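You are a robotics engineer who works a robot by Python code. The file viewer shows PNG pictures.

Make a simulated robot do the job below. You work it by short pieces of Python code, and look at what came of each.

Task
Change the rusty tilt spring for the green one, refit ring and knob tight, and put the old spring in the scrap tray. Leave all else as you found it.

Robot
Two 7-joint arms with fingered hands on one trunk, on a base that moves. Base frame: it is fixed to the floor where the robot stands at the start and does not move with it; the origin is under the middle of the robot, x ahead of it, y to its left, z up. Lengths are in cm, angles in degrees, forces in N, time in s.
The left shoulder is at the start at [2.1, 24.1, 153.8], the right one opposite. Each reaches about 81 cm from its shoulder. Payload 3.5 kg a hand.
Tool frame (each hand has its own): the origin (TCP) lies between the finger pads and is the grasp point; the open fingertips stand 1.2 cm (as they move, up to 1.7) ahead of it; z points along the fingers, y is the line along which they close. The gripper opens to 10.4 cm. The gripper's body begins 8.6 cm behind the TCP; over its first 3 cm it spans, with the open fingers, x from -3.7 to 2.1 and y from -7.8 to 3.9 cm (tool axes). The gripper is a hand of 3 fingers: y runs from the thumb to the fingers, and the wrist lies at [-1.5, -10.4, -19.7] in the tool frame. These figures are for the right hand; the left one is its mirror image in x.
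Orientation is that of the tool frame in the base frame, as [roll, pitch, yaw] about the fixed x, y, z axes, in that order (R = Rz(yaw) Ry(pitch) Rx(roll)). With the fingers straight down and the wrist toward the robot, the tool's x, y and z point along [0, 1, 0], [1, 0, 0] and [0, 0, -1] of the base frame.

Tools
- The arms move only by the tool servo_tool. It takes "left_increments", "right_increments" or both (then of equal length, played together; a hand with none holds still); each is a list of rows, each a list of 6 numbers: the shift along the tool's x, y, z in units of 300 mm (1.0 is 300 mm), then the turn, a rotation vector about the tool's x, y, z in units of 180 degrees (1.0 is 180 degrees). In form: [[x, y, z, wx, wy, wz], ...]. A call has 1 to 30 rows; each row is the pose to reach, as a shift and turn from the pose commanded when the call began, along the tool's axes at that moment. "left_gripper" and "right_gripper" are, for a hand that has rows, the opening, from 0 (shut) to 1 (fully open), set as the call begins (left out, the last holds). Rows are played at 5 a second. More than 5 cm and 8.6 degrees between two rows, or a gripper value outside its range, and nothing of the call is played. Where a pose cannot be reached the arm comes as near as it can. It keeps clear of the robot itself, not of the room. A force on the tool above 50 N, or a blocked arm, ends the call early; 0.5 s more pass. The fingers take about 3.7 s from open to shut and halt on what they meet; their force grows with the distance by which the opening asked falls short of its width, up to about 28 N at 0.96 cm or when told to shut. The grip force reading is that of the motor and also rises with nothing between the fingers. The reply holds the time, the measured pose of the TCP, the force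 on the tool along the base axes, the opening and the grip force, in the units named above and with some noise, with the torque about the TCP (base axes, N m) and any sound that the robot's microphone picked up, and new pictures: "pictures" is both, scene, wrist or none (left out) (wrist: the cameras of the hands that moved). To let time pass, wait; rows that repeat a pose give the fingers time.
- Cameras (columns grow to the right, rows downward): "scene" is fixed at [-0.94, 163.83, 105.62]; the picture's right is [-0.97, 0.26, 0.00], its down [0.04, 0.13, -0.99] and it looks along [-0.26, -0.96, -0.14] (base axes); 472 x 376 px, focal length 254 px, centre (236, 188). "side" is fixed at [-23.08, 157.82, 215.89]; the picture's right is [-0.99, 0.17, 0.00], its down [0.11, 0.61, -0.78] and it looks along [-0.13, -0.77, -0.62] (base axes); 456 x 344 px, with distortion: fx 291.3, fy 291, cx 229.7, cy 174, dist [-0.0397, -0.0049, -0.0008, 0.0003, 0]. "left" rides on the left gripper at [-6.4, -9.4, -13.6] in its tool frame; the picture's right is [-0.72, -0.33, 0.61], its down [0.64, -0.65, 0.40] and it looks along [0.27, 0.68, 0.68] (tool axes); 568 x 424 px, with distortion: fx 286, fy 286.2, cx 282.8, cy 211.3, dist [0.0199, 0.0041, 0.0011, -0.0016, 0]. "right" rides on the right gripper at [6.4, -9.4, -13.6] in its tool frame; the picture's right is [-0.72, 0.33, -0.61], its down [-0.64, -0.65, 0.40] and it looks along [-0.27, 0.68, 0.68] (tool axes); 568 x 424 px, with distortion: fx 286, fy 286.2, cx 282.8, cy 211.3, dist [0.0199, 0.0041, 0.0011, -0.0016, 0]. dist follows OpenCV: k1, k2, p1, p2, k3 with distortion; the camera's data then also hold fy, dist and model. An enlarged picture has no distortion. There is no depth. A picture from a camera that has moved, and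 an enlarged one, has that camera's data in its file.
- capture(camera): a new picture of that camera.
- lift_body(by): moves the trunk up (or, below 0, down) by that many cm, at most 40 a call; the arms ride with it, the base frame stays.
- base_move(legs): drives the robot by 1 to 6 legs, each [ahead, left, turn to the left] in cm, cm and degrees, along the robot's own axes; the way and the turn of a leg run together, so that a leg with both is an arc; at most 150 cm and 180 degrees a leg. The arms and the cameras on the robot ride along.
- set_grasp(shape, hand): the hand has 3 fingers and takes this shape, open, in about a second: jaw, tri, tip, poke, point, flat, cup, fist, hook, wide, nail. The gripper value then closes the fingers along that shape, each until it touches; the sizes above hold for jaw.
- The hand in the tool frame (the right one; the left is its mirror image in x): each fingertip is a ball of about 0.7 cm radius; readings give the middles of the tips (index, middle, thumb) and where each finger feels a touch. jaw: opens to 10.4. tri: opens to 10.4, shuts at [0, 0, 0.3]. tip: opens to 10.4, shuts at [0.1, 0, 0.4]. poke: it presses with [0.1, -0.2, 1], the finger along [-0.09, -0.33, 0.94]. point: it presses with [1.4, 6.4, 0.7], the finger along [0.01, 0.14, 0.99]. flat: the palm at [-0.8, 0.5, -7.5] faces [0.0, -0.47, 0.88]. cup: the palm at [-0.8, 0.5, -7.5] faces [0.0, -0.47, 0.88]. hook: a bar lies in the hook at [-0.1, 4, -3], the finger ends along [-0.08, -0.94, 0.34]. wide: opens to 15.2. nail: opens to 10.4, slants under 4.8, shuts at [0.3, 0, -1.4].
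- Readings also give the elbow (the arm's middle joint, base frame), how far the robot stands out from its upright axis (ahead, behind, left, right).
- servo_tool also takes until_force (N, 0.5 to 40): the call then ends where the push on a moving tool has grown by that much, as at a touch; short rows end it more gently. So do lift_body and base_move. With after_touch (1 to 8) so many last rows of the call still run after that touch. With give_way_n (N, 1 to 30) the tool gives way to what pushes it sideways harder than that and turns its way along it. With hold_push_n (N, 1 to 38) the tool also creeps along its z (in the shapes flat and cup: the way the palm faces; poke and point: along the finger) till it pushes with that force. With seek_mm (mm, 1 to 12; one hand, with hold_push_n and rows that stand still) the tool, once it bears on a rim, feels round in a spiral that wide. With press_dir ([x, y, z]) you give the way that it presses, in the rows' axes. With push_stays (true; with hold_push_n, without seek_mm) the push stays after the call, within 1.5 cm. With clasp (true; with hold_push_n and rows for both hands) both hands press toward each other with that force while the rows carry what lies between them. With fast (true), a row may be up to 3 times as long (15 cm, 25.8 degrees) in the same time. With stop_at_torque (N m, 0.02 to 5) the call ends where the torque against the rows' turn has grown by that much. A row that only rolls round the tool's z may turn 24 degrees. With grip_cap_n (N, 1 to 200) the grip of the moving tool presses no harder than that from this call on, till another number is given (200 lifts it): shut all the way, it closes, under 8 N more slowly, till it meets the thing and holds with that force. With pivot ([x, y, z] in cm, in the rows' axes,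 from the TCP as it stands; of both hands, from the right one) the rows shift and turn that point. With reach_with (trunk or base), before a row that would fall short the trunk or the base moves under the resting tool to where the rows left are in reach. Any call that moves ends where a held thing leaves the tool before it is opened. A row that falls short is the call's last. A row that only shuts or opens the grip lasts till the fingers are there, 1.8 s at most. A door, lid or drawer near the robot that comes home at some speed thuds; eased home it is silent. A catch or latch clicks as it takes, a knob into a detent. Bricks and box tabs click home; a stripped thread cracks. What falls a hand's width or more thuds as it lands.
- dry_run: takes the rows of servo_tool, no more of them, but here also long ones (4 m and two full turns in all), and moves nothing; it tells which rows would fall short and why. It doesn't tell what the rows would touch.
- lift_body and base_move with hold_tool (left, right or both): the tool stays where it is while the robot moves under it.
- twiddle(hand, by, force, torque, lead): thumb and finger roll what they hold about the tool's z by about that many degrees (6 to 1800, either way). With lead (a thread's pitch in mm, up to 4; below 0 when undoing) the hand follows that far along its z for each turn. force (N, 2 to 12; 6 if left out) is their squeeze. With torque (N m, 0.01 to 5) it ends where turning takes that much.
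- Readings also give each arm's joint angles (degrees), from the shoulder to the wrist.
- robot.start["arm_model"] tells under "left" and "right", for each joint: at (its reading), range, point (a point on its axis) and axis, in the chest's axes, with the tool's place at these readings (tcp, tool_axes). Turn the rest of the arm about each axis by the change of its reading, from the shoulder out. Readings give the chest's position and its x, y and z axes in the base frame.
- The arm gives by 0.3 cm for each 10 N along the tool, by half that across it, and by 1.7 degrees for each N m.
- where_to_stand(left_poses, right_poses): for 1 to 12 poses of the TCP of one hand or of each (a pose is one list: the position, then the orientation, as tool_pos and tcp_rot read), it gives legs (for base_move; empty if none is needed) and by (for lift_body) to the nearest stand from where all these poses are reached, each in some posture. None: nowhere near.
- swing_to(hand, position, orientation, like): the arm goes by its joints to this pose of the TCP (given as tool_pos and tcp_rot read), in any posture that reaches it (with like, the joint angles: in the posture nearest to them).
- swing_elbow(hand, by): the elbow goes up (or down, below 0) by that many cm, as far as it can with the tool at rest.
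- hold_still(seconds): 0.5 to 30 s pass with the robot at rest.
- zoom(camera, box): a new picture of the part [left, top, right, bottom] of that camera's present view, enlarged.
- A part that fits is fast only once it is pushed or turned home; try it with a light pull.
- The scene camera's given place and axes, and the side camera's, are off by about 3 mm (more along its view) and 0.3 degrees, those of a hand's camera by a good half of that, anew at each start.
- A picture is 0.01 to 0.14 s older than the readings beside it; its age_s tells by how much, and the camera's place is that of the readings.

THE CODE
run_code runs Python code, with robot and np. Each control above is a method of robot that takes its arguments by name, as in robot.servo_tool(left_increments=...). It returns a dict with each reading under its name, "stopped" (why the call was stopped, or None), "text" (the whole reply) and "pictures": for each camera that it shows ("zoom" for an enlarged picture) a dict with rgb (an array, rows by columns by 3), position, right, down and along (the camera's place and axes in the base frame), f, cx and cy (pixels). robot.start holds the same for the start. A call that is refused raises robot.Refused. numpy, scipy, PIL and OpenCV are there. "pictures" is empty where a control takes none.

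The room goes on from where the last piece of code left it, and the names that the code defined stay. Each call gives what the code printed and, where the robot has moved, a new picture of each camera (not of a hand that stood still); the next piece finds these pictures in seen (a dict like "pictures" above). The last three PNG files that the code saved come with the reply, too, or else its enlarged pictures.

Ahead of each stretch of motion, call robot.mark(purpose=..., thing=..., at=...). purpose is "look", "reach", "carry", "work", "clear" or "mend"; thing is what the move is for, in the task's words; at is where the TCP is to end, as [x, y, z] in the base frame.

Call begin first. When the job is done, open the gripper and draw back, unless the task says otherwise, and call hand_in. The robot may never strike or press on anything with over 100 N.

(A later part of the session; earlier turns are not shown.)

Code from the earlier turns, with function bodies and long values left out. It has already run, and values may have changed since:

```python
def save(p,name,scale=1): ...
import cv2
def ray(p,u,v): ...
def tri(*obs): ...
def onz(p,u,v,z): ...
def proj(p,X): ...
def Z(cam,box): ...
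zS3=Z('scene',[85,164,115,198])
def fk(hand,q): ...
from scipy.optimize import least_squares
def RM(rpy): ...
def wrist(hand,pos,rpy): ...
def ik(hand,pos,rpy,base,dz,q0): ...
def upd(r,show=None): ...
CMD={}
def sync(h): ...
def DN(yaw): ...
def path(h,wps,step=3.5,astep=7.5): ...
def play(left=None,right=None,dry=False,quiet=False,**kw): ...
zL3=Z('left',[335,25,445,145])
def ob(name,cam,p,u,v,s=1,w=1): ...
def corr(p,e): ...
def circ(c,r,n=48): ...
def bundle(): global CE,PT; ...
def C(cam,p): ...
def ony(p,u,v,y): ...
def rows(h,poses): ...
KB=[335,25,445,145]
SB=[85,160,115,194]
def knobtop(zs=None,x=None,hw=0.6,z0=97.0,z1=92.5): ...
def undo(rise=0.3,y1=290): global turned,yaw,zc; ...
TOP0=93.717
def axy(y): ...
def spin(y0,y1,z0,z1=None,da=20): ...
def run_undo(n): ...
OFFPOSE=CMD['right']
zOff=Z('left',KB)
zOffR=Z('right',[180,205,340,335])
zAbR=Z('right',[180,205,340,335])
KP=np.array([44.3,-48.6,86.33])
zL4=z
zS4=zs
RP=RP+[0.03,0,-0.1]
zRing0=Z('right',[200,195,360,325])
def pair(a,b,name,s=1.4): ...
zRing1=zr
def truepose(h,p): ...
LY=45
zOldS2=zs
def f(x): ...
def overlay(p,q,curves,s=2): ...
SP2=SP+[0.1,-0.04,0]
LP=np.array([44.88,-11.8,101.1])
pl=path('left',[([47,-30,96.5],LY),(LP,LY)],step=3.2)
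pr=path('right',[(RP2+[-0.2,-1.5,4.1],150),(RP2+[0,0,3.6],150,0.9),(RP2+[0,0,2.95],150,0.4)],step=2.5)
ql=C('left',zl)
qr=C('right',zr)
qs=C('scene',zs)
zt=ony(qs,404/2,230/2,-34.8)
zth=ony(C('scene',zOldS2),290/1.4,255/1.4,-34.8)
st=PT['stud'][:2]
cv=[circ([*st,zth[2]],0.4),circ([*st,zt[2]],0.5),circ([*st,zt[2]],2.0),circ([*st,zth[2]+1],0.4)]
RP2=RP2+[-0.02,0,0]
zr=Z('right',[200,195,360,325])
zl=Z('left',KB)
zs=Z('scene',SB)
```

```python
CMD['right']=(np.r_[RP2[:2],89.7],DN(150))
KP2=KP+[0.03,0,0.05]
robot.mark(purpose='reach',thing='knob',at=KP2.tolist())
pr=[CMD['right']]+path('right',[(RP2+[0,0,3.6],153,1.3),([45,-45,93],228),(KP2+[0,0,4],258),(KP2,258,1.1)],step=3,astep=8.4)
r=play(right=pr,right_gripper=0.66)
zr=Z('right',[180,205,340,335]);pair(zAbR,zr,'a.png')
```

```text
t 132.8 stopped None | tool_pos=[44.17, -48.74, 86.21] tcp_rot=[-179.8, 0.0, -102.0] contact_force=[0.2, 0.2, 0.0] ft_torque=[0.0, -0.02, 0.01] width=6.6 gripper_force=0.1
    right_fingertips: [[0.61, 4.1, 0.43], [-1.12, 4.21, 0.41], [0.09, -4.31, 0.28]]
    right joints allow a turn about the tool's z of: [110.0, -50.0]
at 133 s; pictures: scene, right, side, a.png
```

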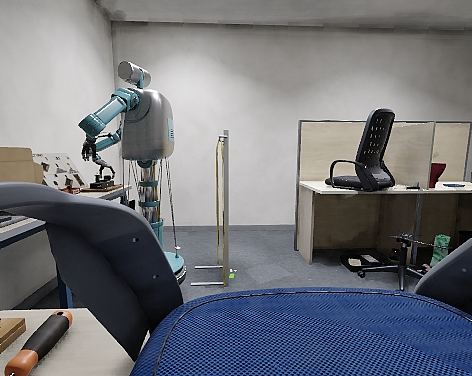

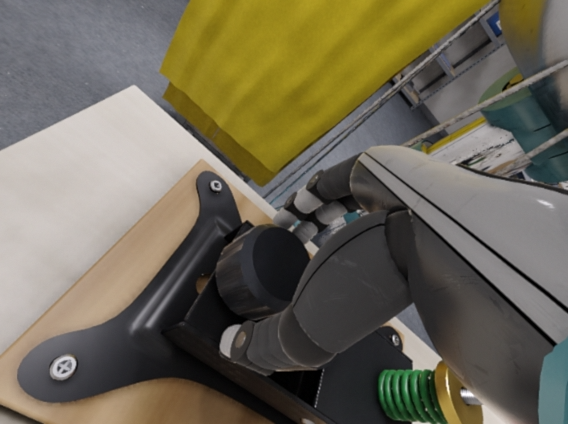

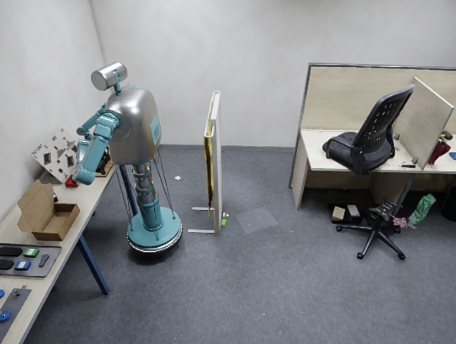

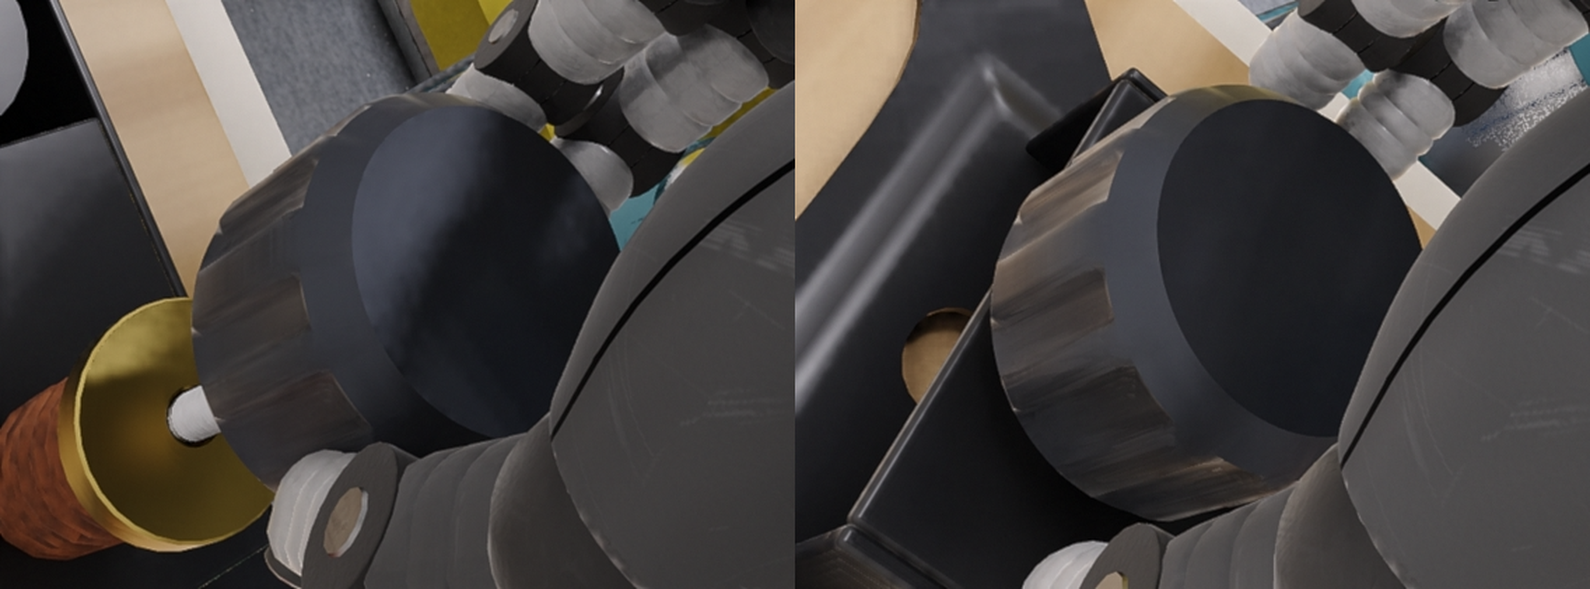

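```python
r=play(right=[CMD['right']]*5,right_gripper=0.0,grip_cap_n=14)
KA=np.array([47.40,-34.6,94.4])
if r['right_gripper_force']>5:
    robot.mark(purpose='carry',thing='knob',at=[47.4,-34.6,92.7])
    r=play(right=path('right',[(KP2+[0,0,1.6],258,0.8),(KP2+[0.3,1.5,5.5],263),([46.4,-39.5,95],282),(KA+[0,-0.6,0.7],290,2.0),(KA,290,0.5)],step=2.8))
zr=Z('right',[180,205,340,335]);pair(zAbR,zr,'a.png')
zl=Z('left',[325,5,445,135]);zs=Z('scene',SB);save(zl,'b.png',2);save(zs,'c.png',2)
```

```text
t 135.2 stopped None | tool_pos=[44.2, -48.7, 86.25] tcp_rot=[-179.7, 0.0, -102.0] contact_force=[0.6, 0.7, -0.2] ft_torque=[-0.05, -0.02, -0.01] width=4.12 gripper_force=14.1
    right_mean force: [-0.2, -0.04, 0.05]
    right_fingertips: [[0.54, 2.9, 0.41], [-1.07, 2.56, 0.38], [-0.02, -2.91, 0.32]]
    right_touch: [[0.5, 2.52, 0.37], [-0.94, 2.22, 0.31], [-0.01, -2.36, 0.34]]
    right joints allow a turn about the tool's z of: [110.0, -50.0]
t 138.2 stopped None | tool_pos=[47.21, -34.67, 94.25] tcp_rot=[180.0, 0.0, -69.7] contact_force=[0.0, -0.1, -1.7] ft_torque=[0.03, 0.0, -0.02] width=4.09 gripper_force=14.0
    right_fingertips: [[0.54, 2.9, 0.41], [-1.07, 2.56, 0.38], [-0.02, -2.91, 0.32]]
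    right_touch: [[0.65, 2.49, 0.44], [-0.95, 2.21, 0.38], [-0.01, -2.39, 0.29]]
    right joints allow a turn about the tool's z of: [260.0, -40.0]
at 138 s; pictures: scene, right, side, a.png, b.png, c.png
```

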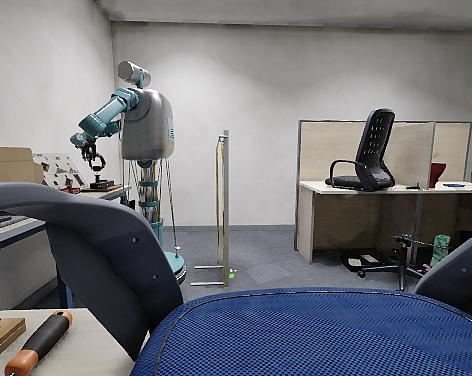

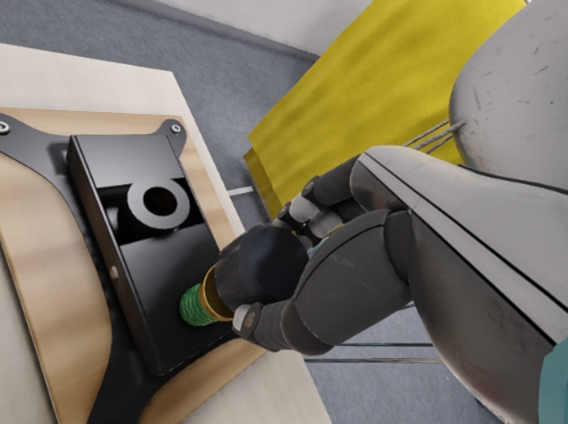

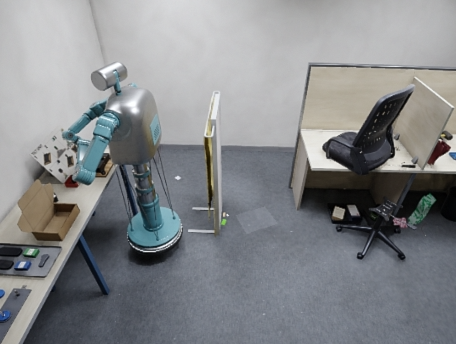

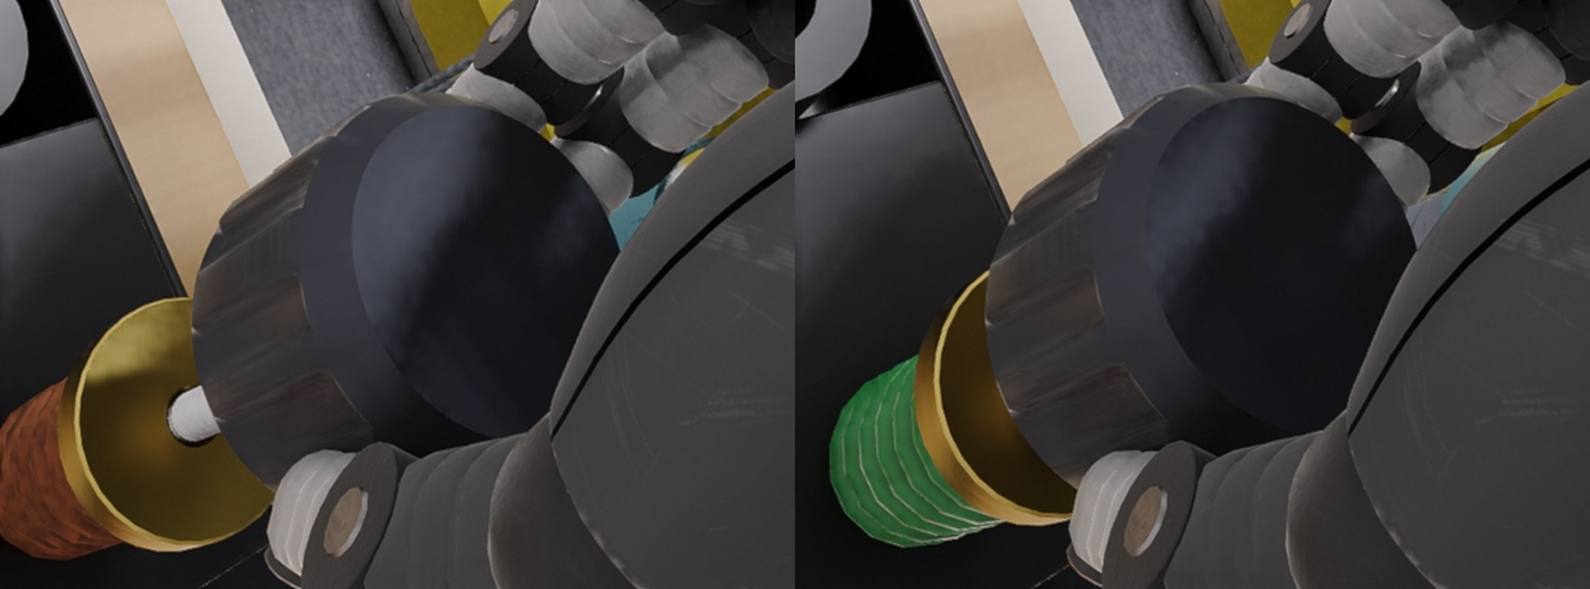

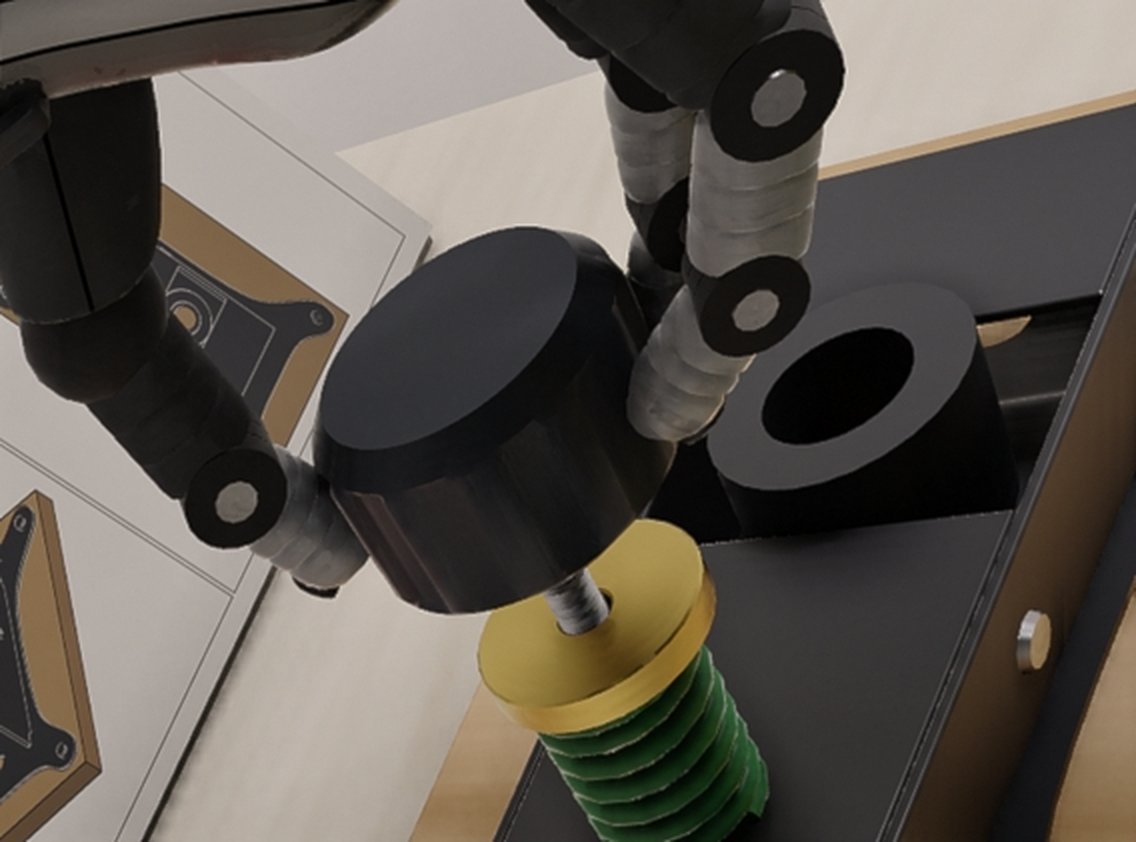

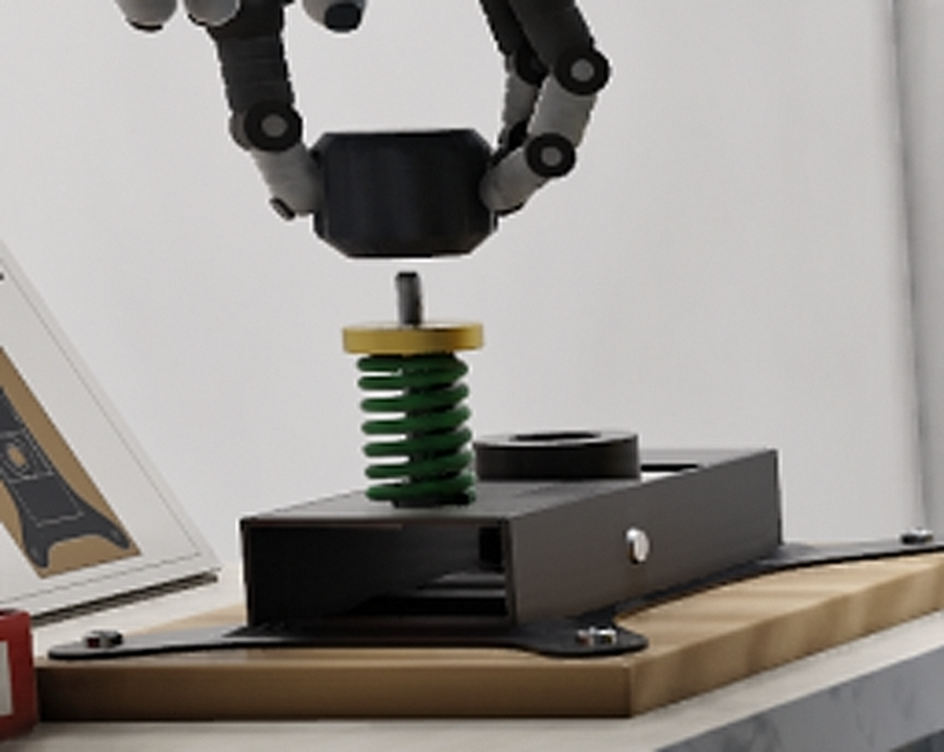

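```python
ql=C('left',zl);qs=C('scene',zs)
kt=knobtop(zs,z0=98,z1=94)-TOP0+93.8;print(kt)
a=onz(ql,449/2,338/2,kt)
for i in range(3):
    uv=proj(ql,circ(a,2.05,360));uv=(uv.max(0)+uv.min(0))/2;c=proj(ql,a)[0];a=onz(ql,*(np.array([449,338])/2-(uv-c)),kt)
print('L knob',a,'stud',onz(ql,583/2,612/2,89.78))
print('S knob',ony(qs,406/2,222/2,-34.8),'start',ony(C('scene',zS3),407/2,202/2,-34.8),'stud',ony(qs,407/2,275/2,-34.8))
```

```text
96.079
L knob [ 47.22 -34.76  96.08] stud [ 47.4  -34.83  89.78]
S knob [ 47.31 -34.8   93.11] start [ 47.43 -34.8   90.93] stud [ 47.39 -34.8   91.42]
at 138 s; pictures: none, as the robot has not moved
```

```python
KA2=KA+[0.12,-0.05,0]
r=play(right=path('right',[(KA2+[0,0,-0.2],290,0.3),(KA2+[0,0,-2.4],290,0.17)]),until_force=5)
zl=Z('left',KB);zs=Z('scene',SB);pair(zl,zs,'a.png');print('rise',knobtop(zs)-TOP0)
```

```text
t 139.8 stopped stopped in row 6 (right hand): the force on the tool changed by as much as was asked; the commanded pose now lies on the row's line, as far along as the tool got | tool_pos=[47.3, -34.57, 93.83] tcp_rot=[-179.9, 0.0, -69.7] contact_force=[0.8, 0.5, 0.6] ft_torque=[-0.03, -0.04, -0.02] width=4.06 gripper_force=14.2
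    right_fingertips: [[0.67, 2.87, 0.41], [-1.07, 2.56, 0.38], [-0.02, -2.91, 0.32]]
    right_touch: [[0.61, 2.5, 0.39], [-0.95, 2.21, 0.34], [0.01, -2.42, 0.3]]
    right joints allow a turn about the tool's z of: [260.0, -30.0]
    stopped in row 6 (right hand): the force on the tool changed by as much as was asked; the commanded pose now lies on the row's line, as far along as the tool got
rise 1.8200000000000074
at 140 s; pictures: scene, right, side, a.png
```

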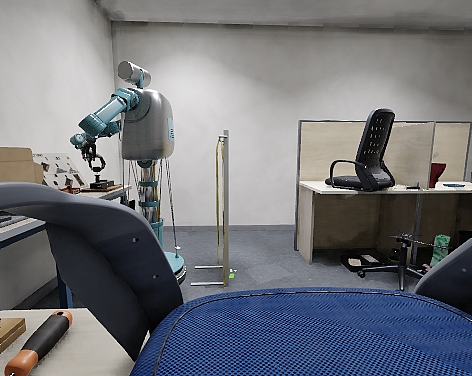

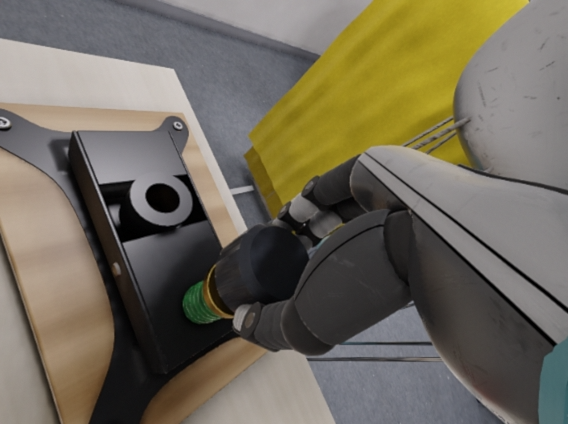

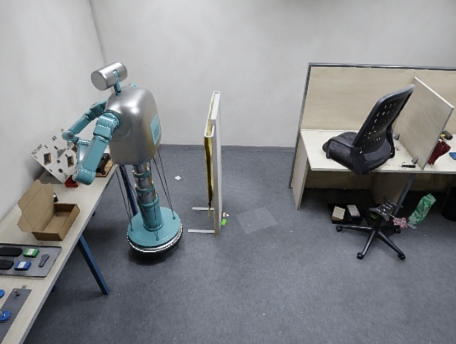

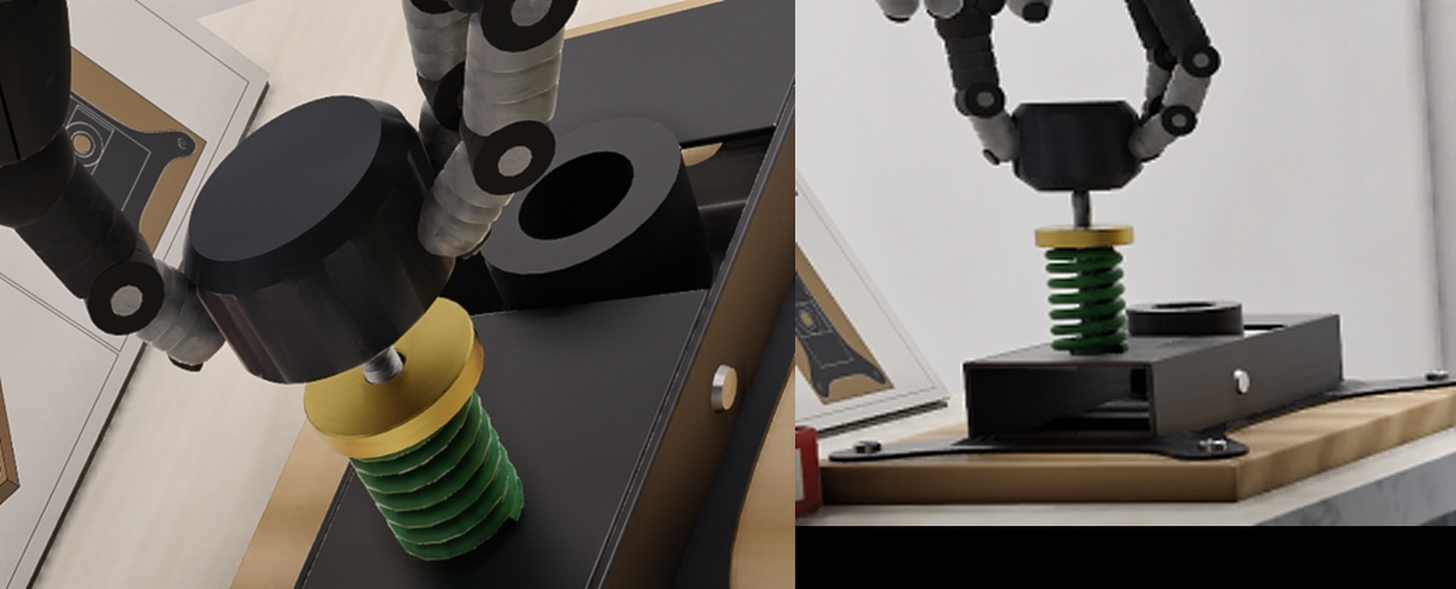

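```python
zr=Z('right',[180,205,340,335]);pair(zOffR,zr,'a.png',1.7);pair(zOff,zl,'b.png',1.7)
zs2=Z('scene',[92,163,104,177]);save(zs2,'c.png',2)
print(zOffR['position'],zr['position'],zAbR['position'],OFFPOSE[0])
```

```text
[ 58.13 -37.36 106.69] [ 58.35 -37.27 107.32] [ 58.15 -37.45 110.18] [ 47.38  -34.6    93.041]
at 140 s; pictures: a.png, b.png, c.png
```

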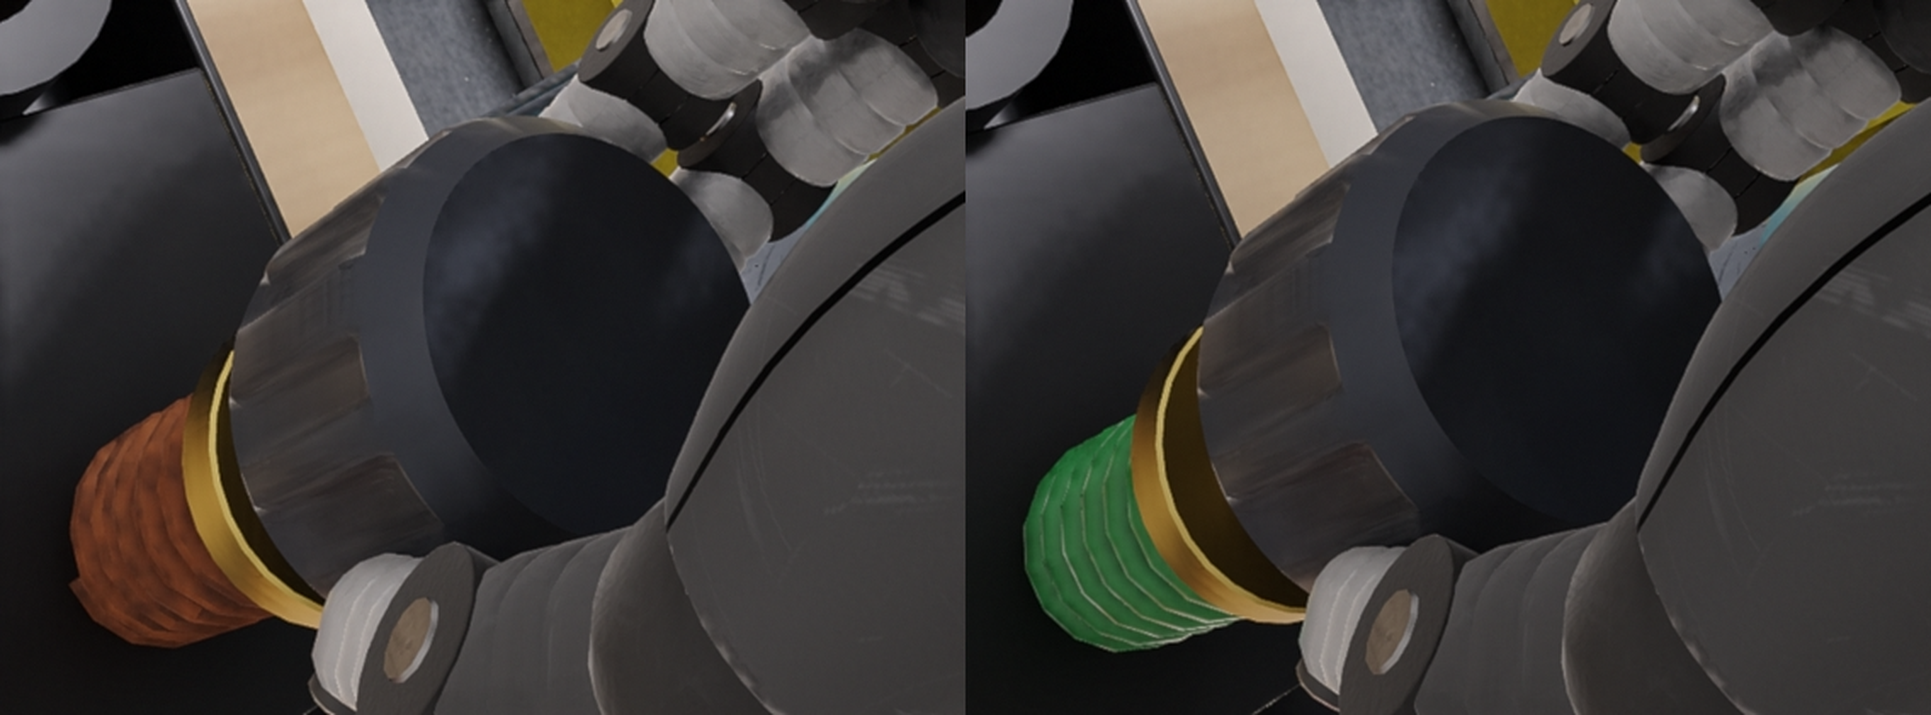

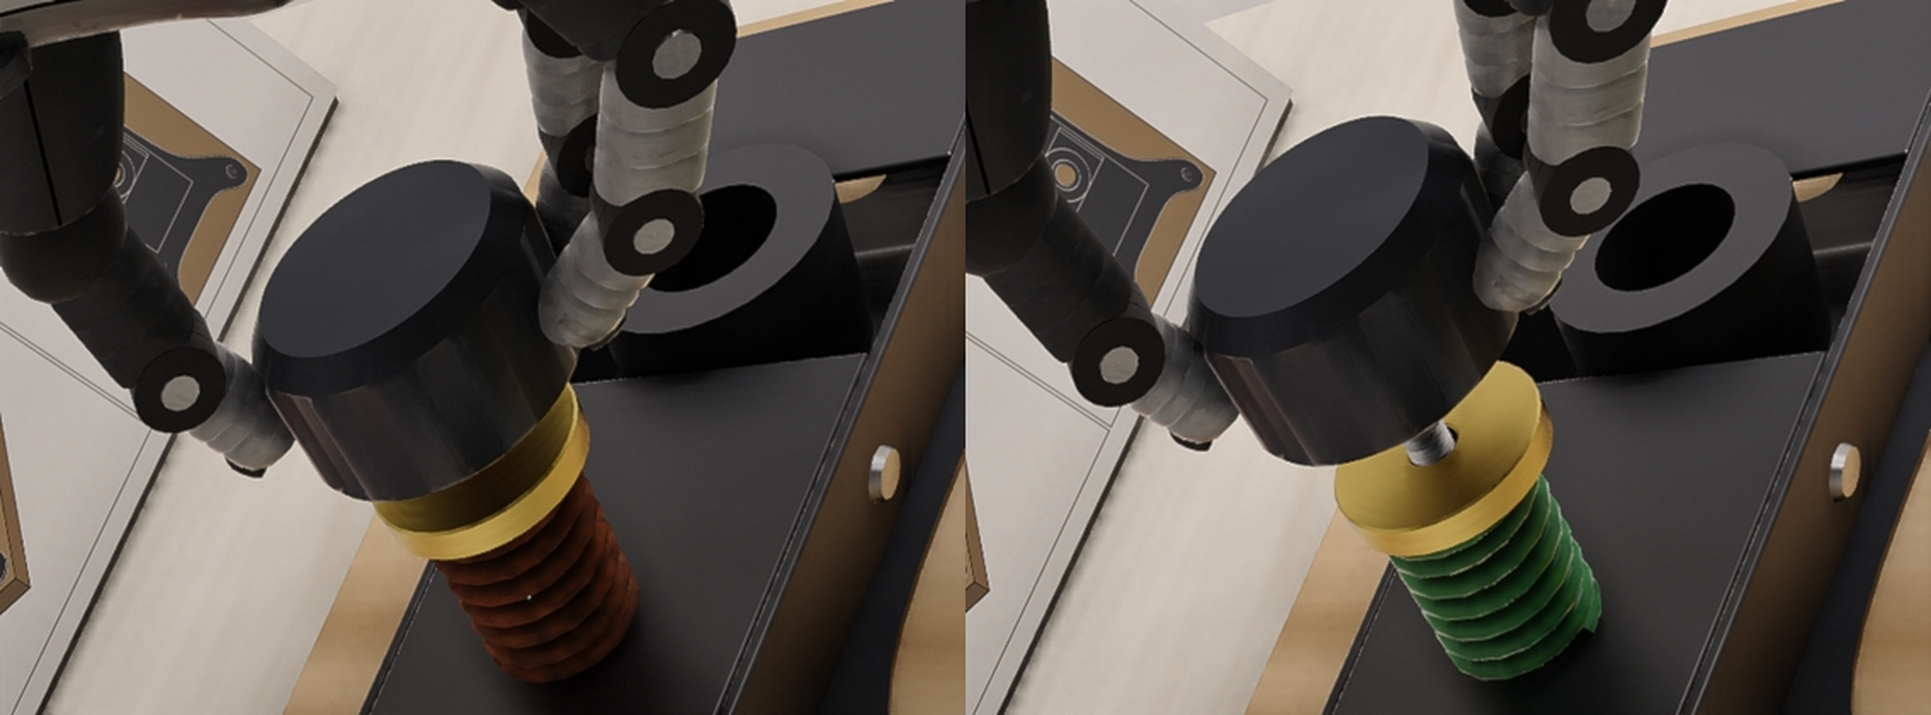

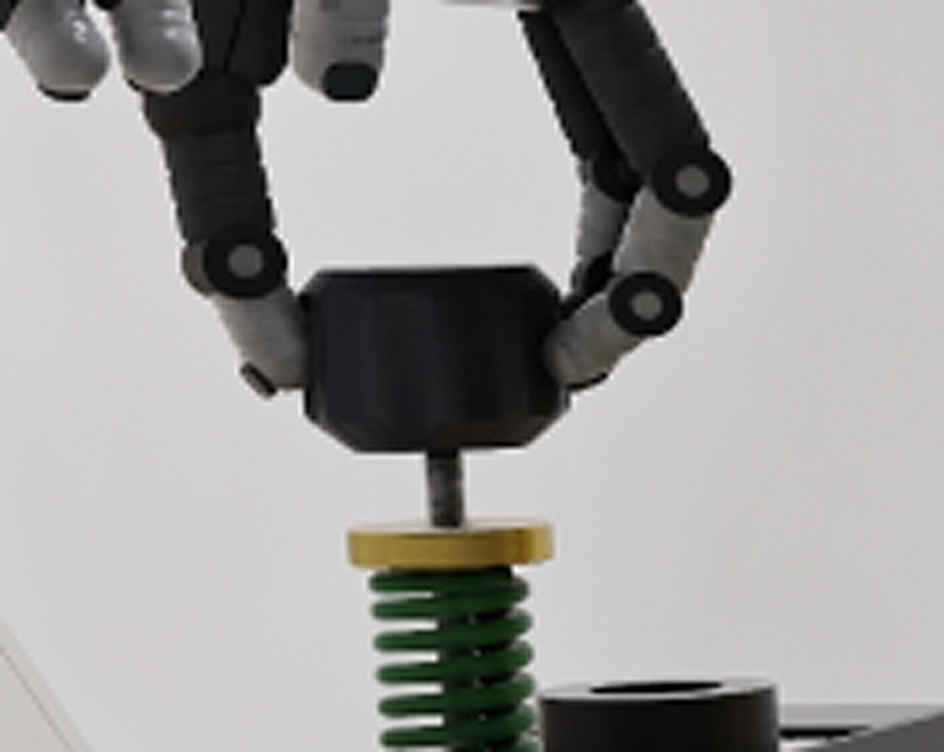

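```python
from scipy.ndimage import map_coordinates,gaussian_filter
def edgefit(p,q,c,r,keep,rng=5,it=3,fit_r=False,show=None):
    g=gaussian_filter(np.sqrt(p['rgb'].astype(float)),(0.8,0.8,0));c=np.array(c,float)
    for k in range(it):
        P=circ(c,r,180);uv=proj(q,P);t=np.roll(uv,-1,0)-np.roll(uv,1,0);n=np.c_[t[:,1],-t[:,0]];n/=np.linalg.norm(n,axis=1)[:,None]
        pts=[];ss=np.arange(-rng,rng+.01,0.25)
        for a,b in zip(uv,n):
            if not keep(*a): continue
            L=a+ss[:,None]*b;v=np.stack([map_coordinates(g[...,j],L[:,::-1].T,order=1) for j in range(3)],1)
            d=np.linalg.norm(v[4:]-v[:-4],axis=1);i=np.argmax(d);pts.append(L[i+2])
        W=[]
        for u,v in pts:
            o,d=ray(q,u,v);W.append((o+d*(c[2]-o[2])/d[2])[:2])
        W=np.array(W)
        s=least_squares(lambda x:np.linalg.norm(W-x[:2],axis=1)-(x[2] if fit_r else r),np.r_[c[:2],r],loss='cauchy',f_scale=0.015)
        c[:2]=s.x[:2];r=s.x[2] if fit_r else r;rng=max(2.5,rng*0.6)
    return c.round(3),round(r,3),round(float(np.median(abs(s.fun))),3),len(W)
def handfit(q,pts,z,s,dx=0):
    W=np.array([onz(q,(u-dx)/s,v/s,z)[:2] for u,v in pts])
    x=least_squares(lambda x:np.linalg.norm(W-x[:2],axis=1)-x[2],[47.3,-34.8,2.]).x;return np.r_[x[:2],z],x[2]
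for nm,p,top,dx,kp,rp in[('off',zOffR,93.8+0.968,0,[(423,290),(560,132),(748,300),(510,490)],[(213,430),(245,545),(318,605),(230,355)]),('now',zr,93.8+1.82,965.6,[(1393,275),(1530,116),(1718,290),(1480,470),(1580,520)],[(1157,430),(1190,540),(1297,610),(1197,333)])]:
    q=C('right',p);c,rr=handfit(q,kp,top,1.7,dx)
    k=edgefit(p,q,c,rr,lambda u,v:(u<390 and v<295) or v<165,fit_r=True);print(nm,'R knob',k)
    c,rr=handfit(q,rp,89.78,1.7,dx);print('   ring hand',c.round(2),round(rr,2))
    print('   plate corner',onz(q,*( (199/1.7,69/1.7) if nm=='off' else ((1154-965.6)/1.7,85/1.7)),84))
for nm,p,top,dx,kp in[('off',zOff,93.8+0.968,0,[(259,310),(445,160),(491,205),(305,358)]),('now',zl,93.8+1.82,965.6,[(1196,268),(1385,115),(1430,160),(1245,317)])]:
    q=C('left',p);c,rr=handfit(q,kp,top,1.7,dx)
    print(nm,'L knob',edgefit(p,q,c,rr,lambda u,v:True,fit_r=True,rng=3),'rivet',onz(q,*((885/1.7,472/1.7) if nm=='off' else((1845-965.6)/1.7,470/1.7)),82.5))
q=C('left',zL3);print('start L',edgefit(zL3,q,[47.34,-34.75,93.8],2.03,lambda u,v:True,fit_r=True,rng=4))
```

```text
off R knob (array([ 47.342, -34.646,  94.768]), np.float64(2.134), 0.008, 106)
   ring hand [ 47.19 -34.57  89.78] 2.01
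   plate corner [ 42.11 -40.29  84.  ]
now R knob (array([ 47.637, -34.792,  95.62 ]), np.float64(2.082), 0.009, 114)
   ring hand [ 47.37 -34.62  89.78] 1.97
   plate corner [ 42.34 -40.21  84.  ]
off L knob (array([ 47.242, -34.722,  94.768]), np.float64(2.037), 0.03, 180) rivet [ 42.01 -38.6   82.5 ]
now L knob (array([ 47.372, -34.803,  95.62 ]), np.float64(2.043), 0.023, 180) rivet [ 42.02 -38.57  82.5 ]
start L (array([ 47.429, -34.818,  93.8  ]), np.float64(2.103), 0.006, 180)
at 140 s; pictures: none, as the robot has not moved
```

```python
q=C('right',zAbR)
def enh(p,box,s):
    a=p['rgb'][box[1]:box[3],box[0]:box[2]];a=(255*(a/255.)**0.55).astype(np.uint8)
    return cv2.resize(a,None,fx=s,fy=s,interpolation=cv2.INTER_CUBIC)
save(enh(zAbR,[30,60,230,410],3),'a.png')
q=C('right',zr);pe={'rgb':(255*(zr['rgb']/255.)**0.55).astype(np.uint8)}
k=[47.637,-34.792]
cv=[circ([*k,95.62],2.082),circ([*k,95.62-0.55],2.52),circ([*k,95.62-3.2],2.52),circ([*k,89.78],1.97)]
save(overlay(pe,q,cv,2.5),'b.png')
q=C('left',zl);pe={'rgb':(255*(zl['rgb']/255.)**0.55).astype(np.uint8)}
kk=edgefit(zl,q,[47.372,-34.803,95.62],2.1,lambda u,v:True,rng=5,it=5,fit_r=True);print(kk);k=kk[0][:2]
print('off',edgefit(zOff,C('left',zOff),[47.242,-34.722,94.768],2.1,lambda u,v:True,rng=5,it=5,fit_r=True))
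cv=[circ([*k,95.62],2.1),circ([*k,95.62-3.2],2.54),circ([*k,89.78],.4),circ([*k,89.78],2.0)]
save(overlay(pe,q,cv,2.5),'c.png')
```

```text
(array([ 47.371, -34.802,  95.62 ]), np.float64(2.042), 0.021, 180)
off (array([ 47.242, -34.72 ,  94.768]), np.float64(2.035), 0.029, 180)
at 140 s; pictures: a.png, b.png, c.png
```

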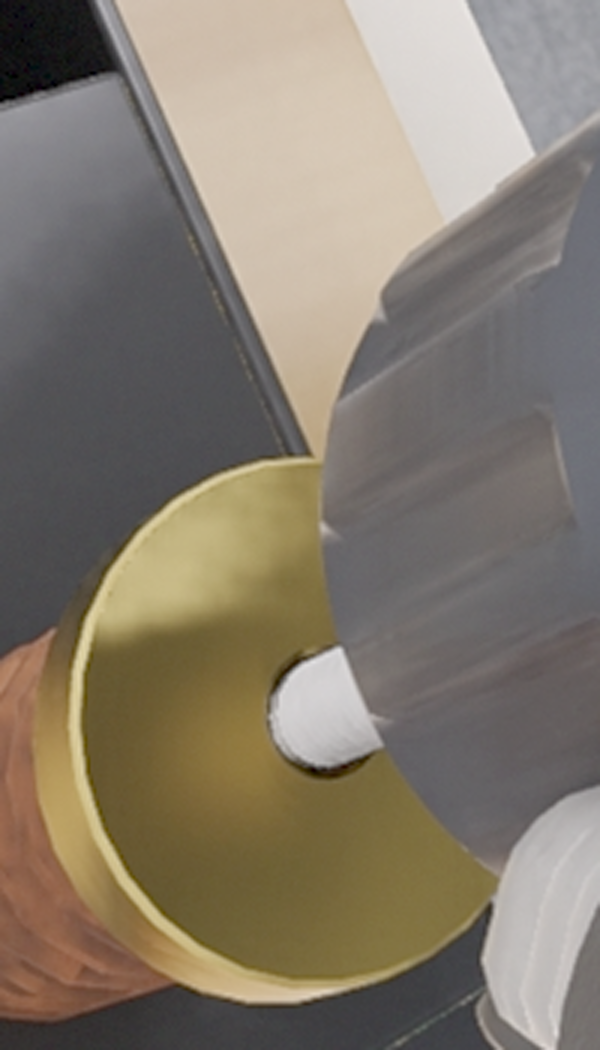

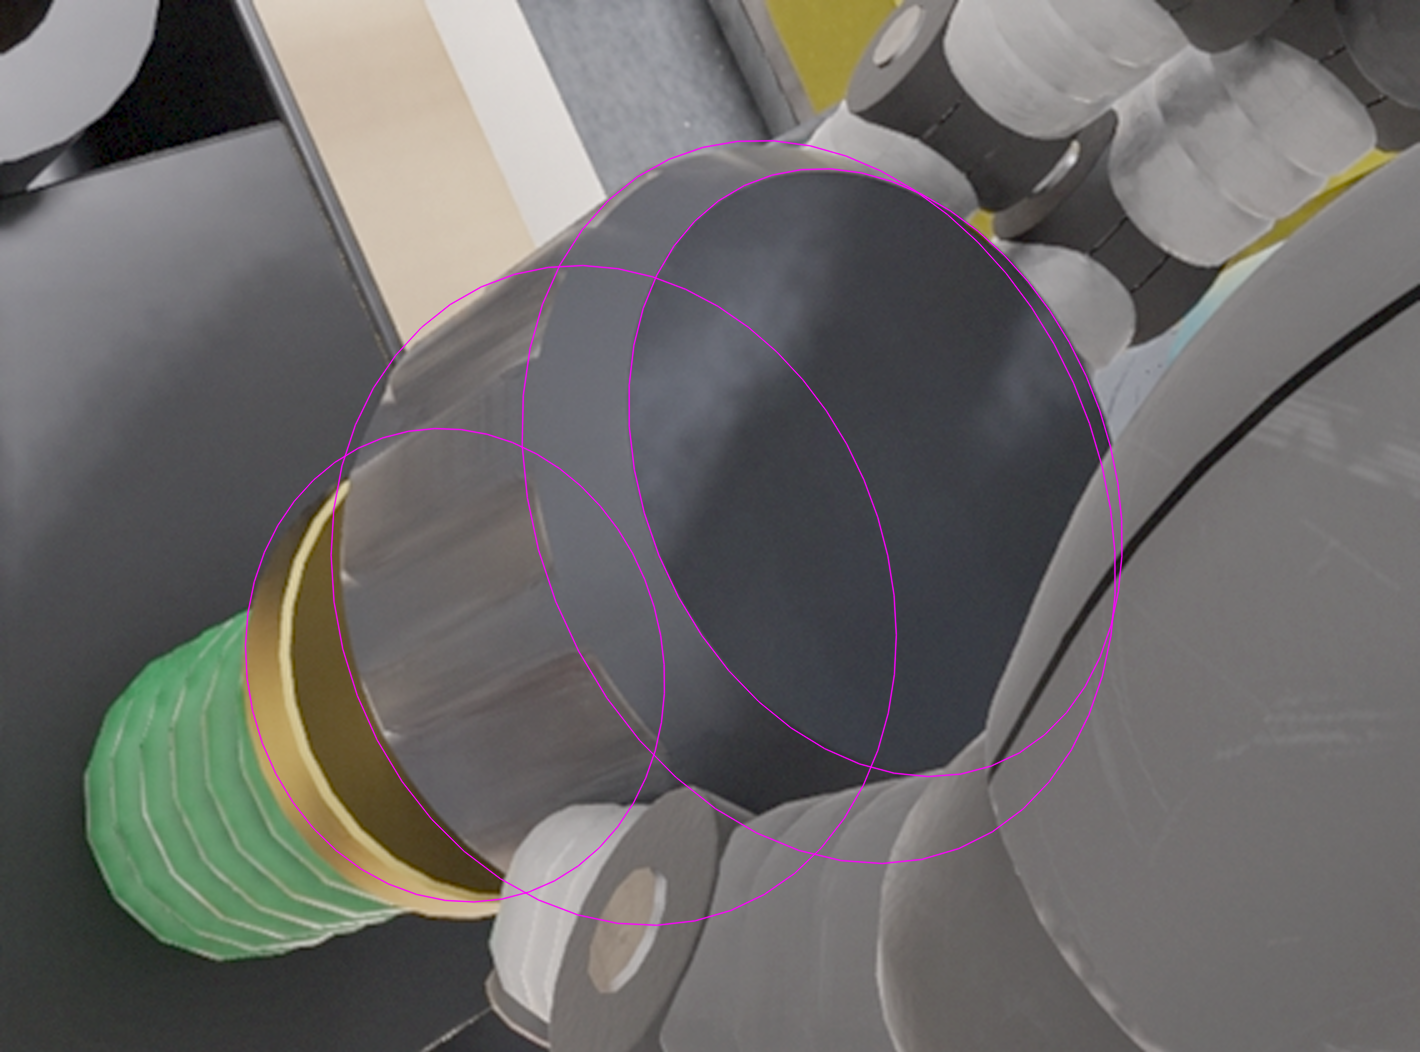

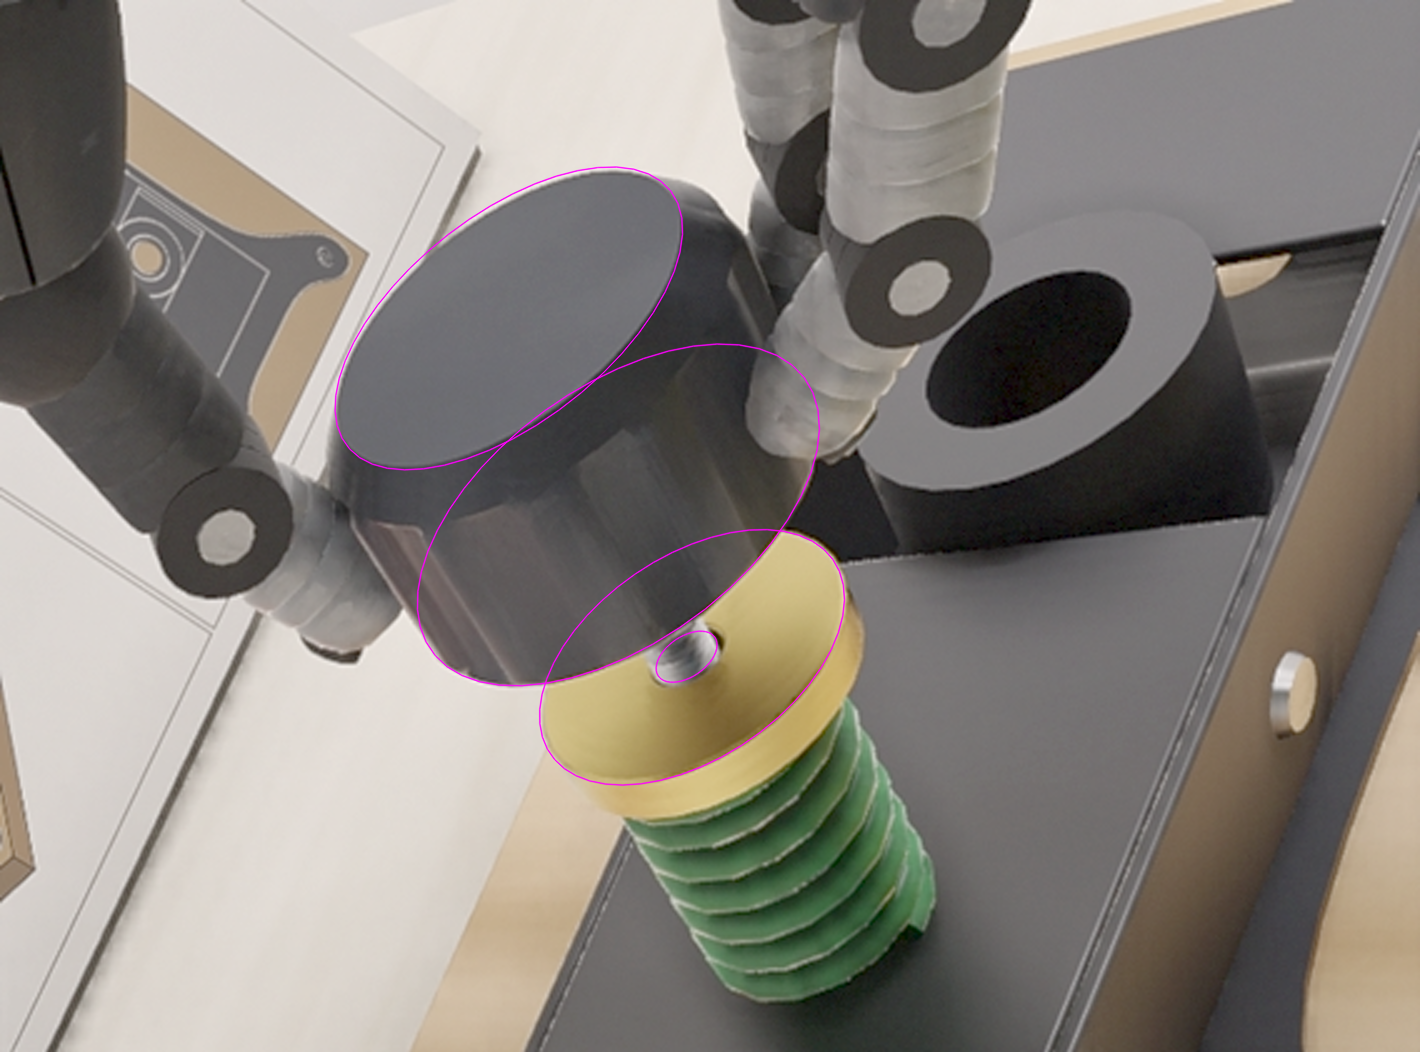

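```python
CMD['right']=(np.r_[KA2[:2],93.9],DN(290))
KA3=np.r_[KA2[:2]+[-0.09,0.08],93.95]
robot.mark(purpose='carry',thing='knob',at=[float(KA3[0]),float(KA3[1]),92.7])
r=play(right=path('right',[(KA3,290,0.3),(KA3+[0,0,-0.3],290,0.1),(KA3+[0,0,-2.0],290,0.17)]),until_force=5)
zl=Z('left',KB);zs=Z('scene',SB);zs2=Z('scene',[92,163,104,177]);pair(zl,zs2,'a.png',1.7);print('rise',knobtop(zs)-TOP0)
```

```text
t 141.4 stopped stopped in row 5 (right hand): the force on the tool changed by as much as was asked; the commanded pose now lies on the row's line, as far along as the tool got | tool_pos=[47.45, -34.58, 93.77] tcp_rot=[-179.9, 0.0, -69.7] contact_force=[-0.2, -0.3, 2.2] ft_torque=[0.0, 0.02, 0.0] width=4.06 gripper_force=13.7
    right_fingertips: [[0.67, 2.87, 0.41], [-1.07, 2.56, 0.38], [-0.02, -2.91, 0.32]]
    right_touch: [[0.51, 2.5, 0.39], [-0.87, 2.17, 0.36], [-0.01, -2.45, 0.31]]
    right joints allow a turn about the tool's z of: [260.0, -30.0]
    stopped in row 5 (right hand): the force on the tool changed by as much as was asked; the commanded pose now lies on the row's line, as far along as the tool got
rise 1.808000000000007
at 141 s; pictures: scene, side, a.png
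```

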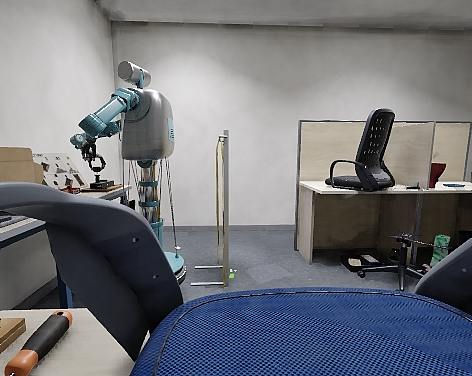

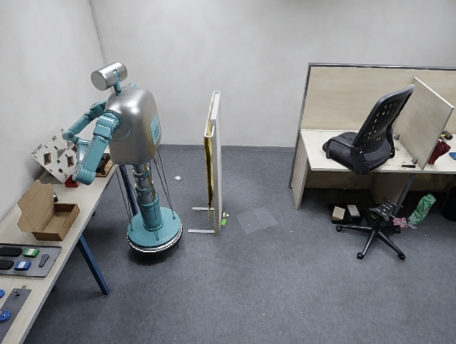

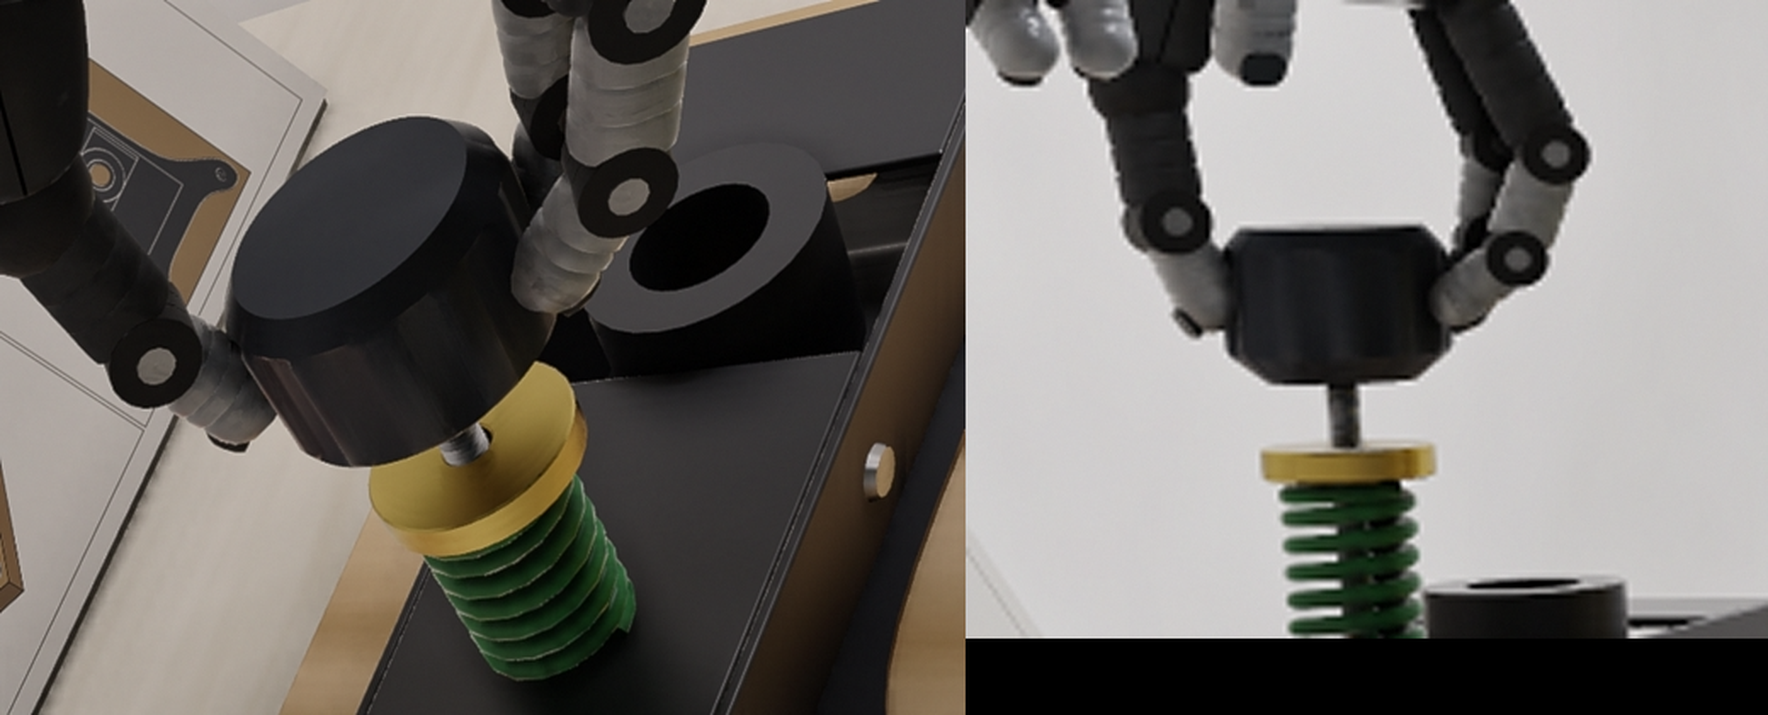

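```python
CMD['right']=(np.r_[KA3[:2],93.85],DN(290))
robot.mark(purpose='work',thing='knob',at=[float(KA3[0]),float(KA3[1]),92.7])
r=play(right=[CMD['right']]*3,hold_push_n=6,seek_mm=3)
zl=Z('left',KB);zs=Z('scene',SB);zs2=Z('scene',[92,163,104,177]);pair(zl,zs2,'a.png',1.7);print('rise',knobtop(zs)-TOP0)
```

```text
t 159.8 stopped None | tool_pos=[47.28, -34.48, 92.59] tcp_rot=[179.8, -0.1, -69.8] contact_force=[-1.7, -4.0, 1.6] ft_torque=[-0.08, 0.07, 0.02] width=4.05 gripper_force=14.0
    right_mean force: [-0.15, 0.4, 3.38]
    right_fingertips: [[0.62, 2.86, 0.44], [-1.07, 2.56, 0.38], [0.11, -2.86, 0.27]]
    right_touch: [[0.67, 2.53, 0.41], [-0.93, 2.17, 0.38], [0.15, -2.33, 0.26]]
    right joints allow a turn about the tool's z of: [270.0, -30.0]
    the right tool went since the first touch: [0.03, 0.17, 0.02]
rise 0.5130000000000052
at 160 s; pictures: scene, right, side, a.png
```

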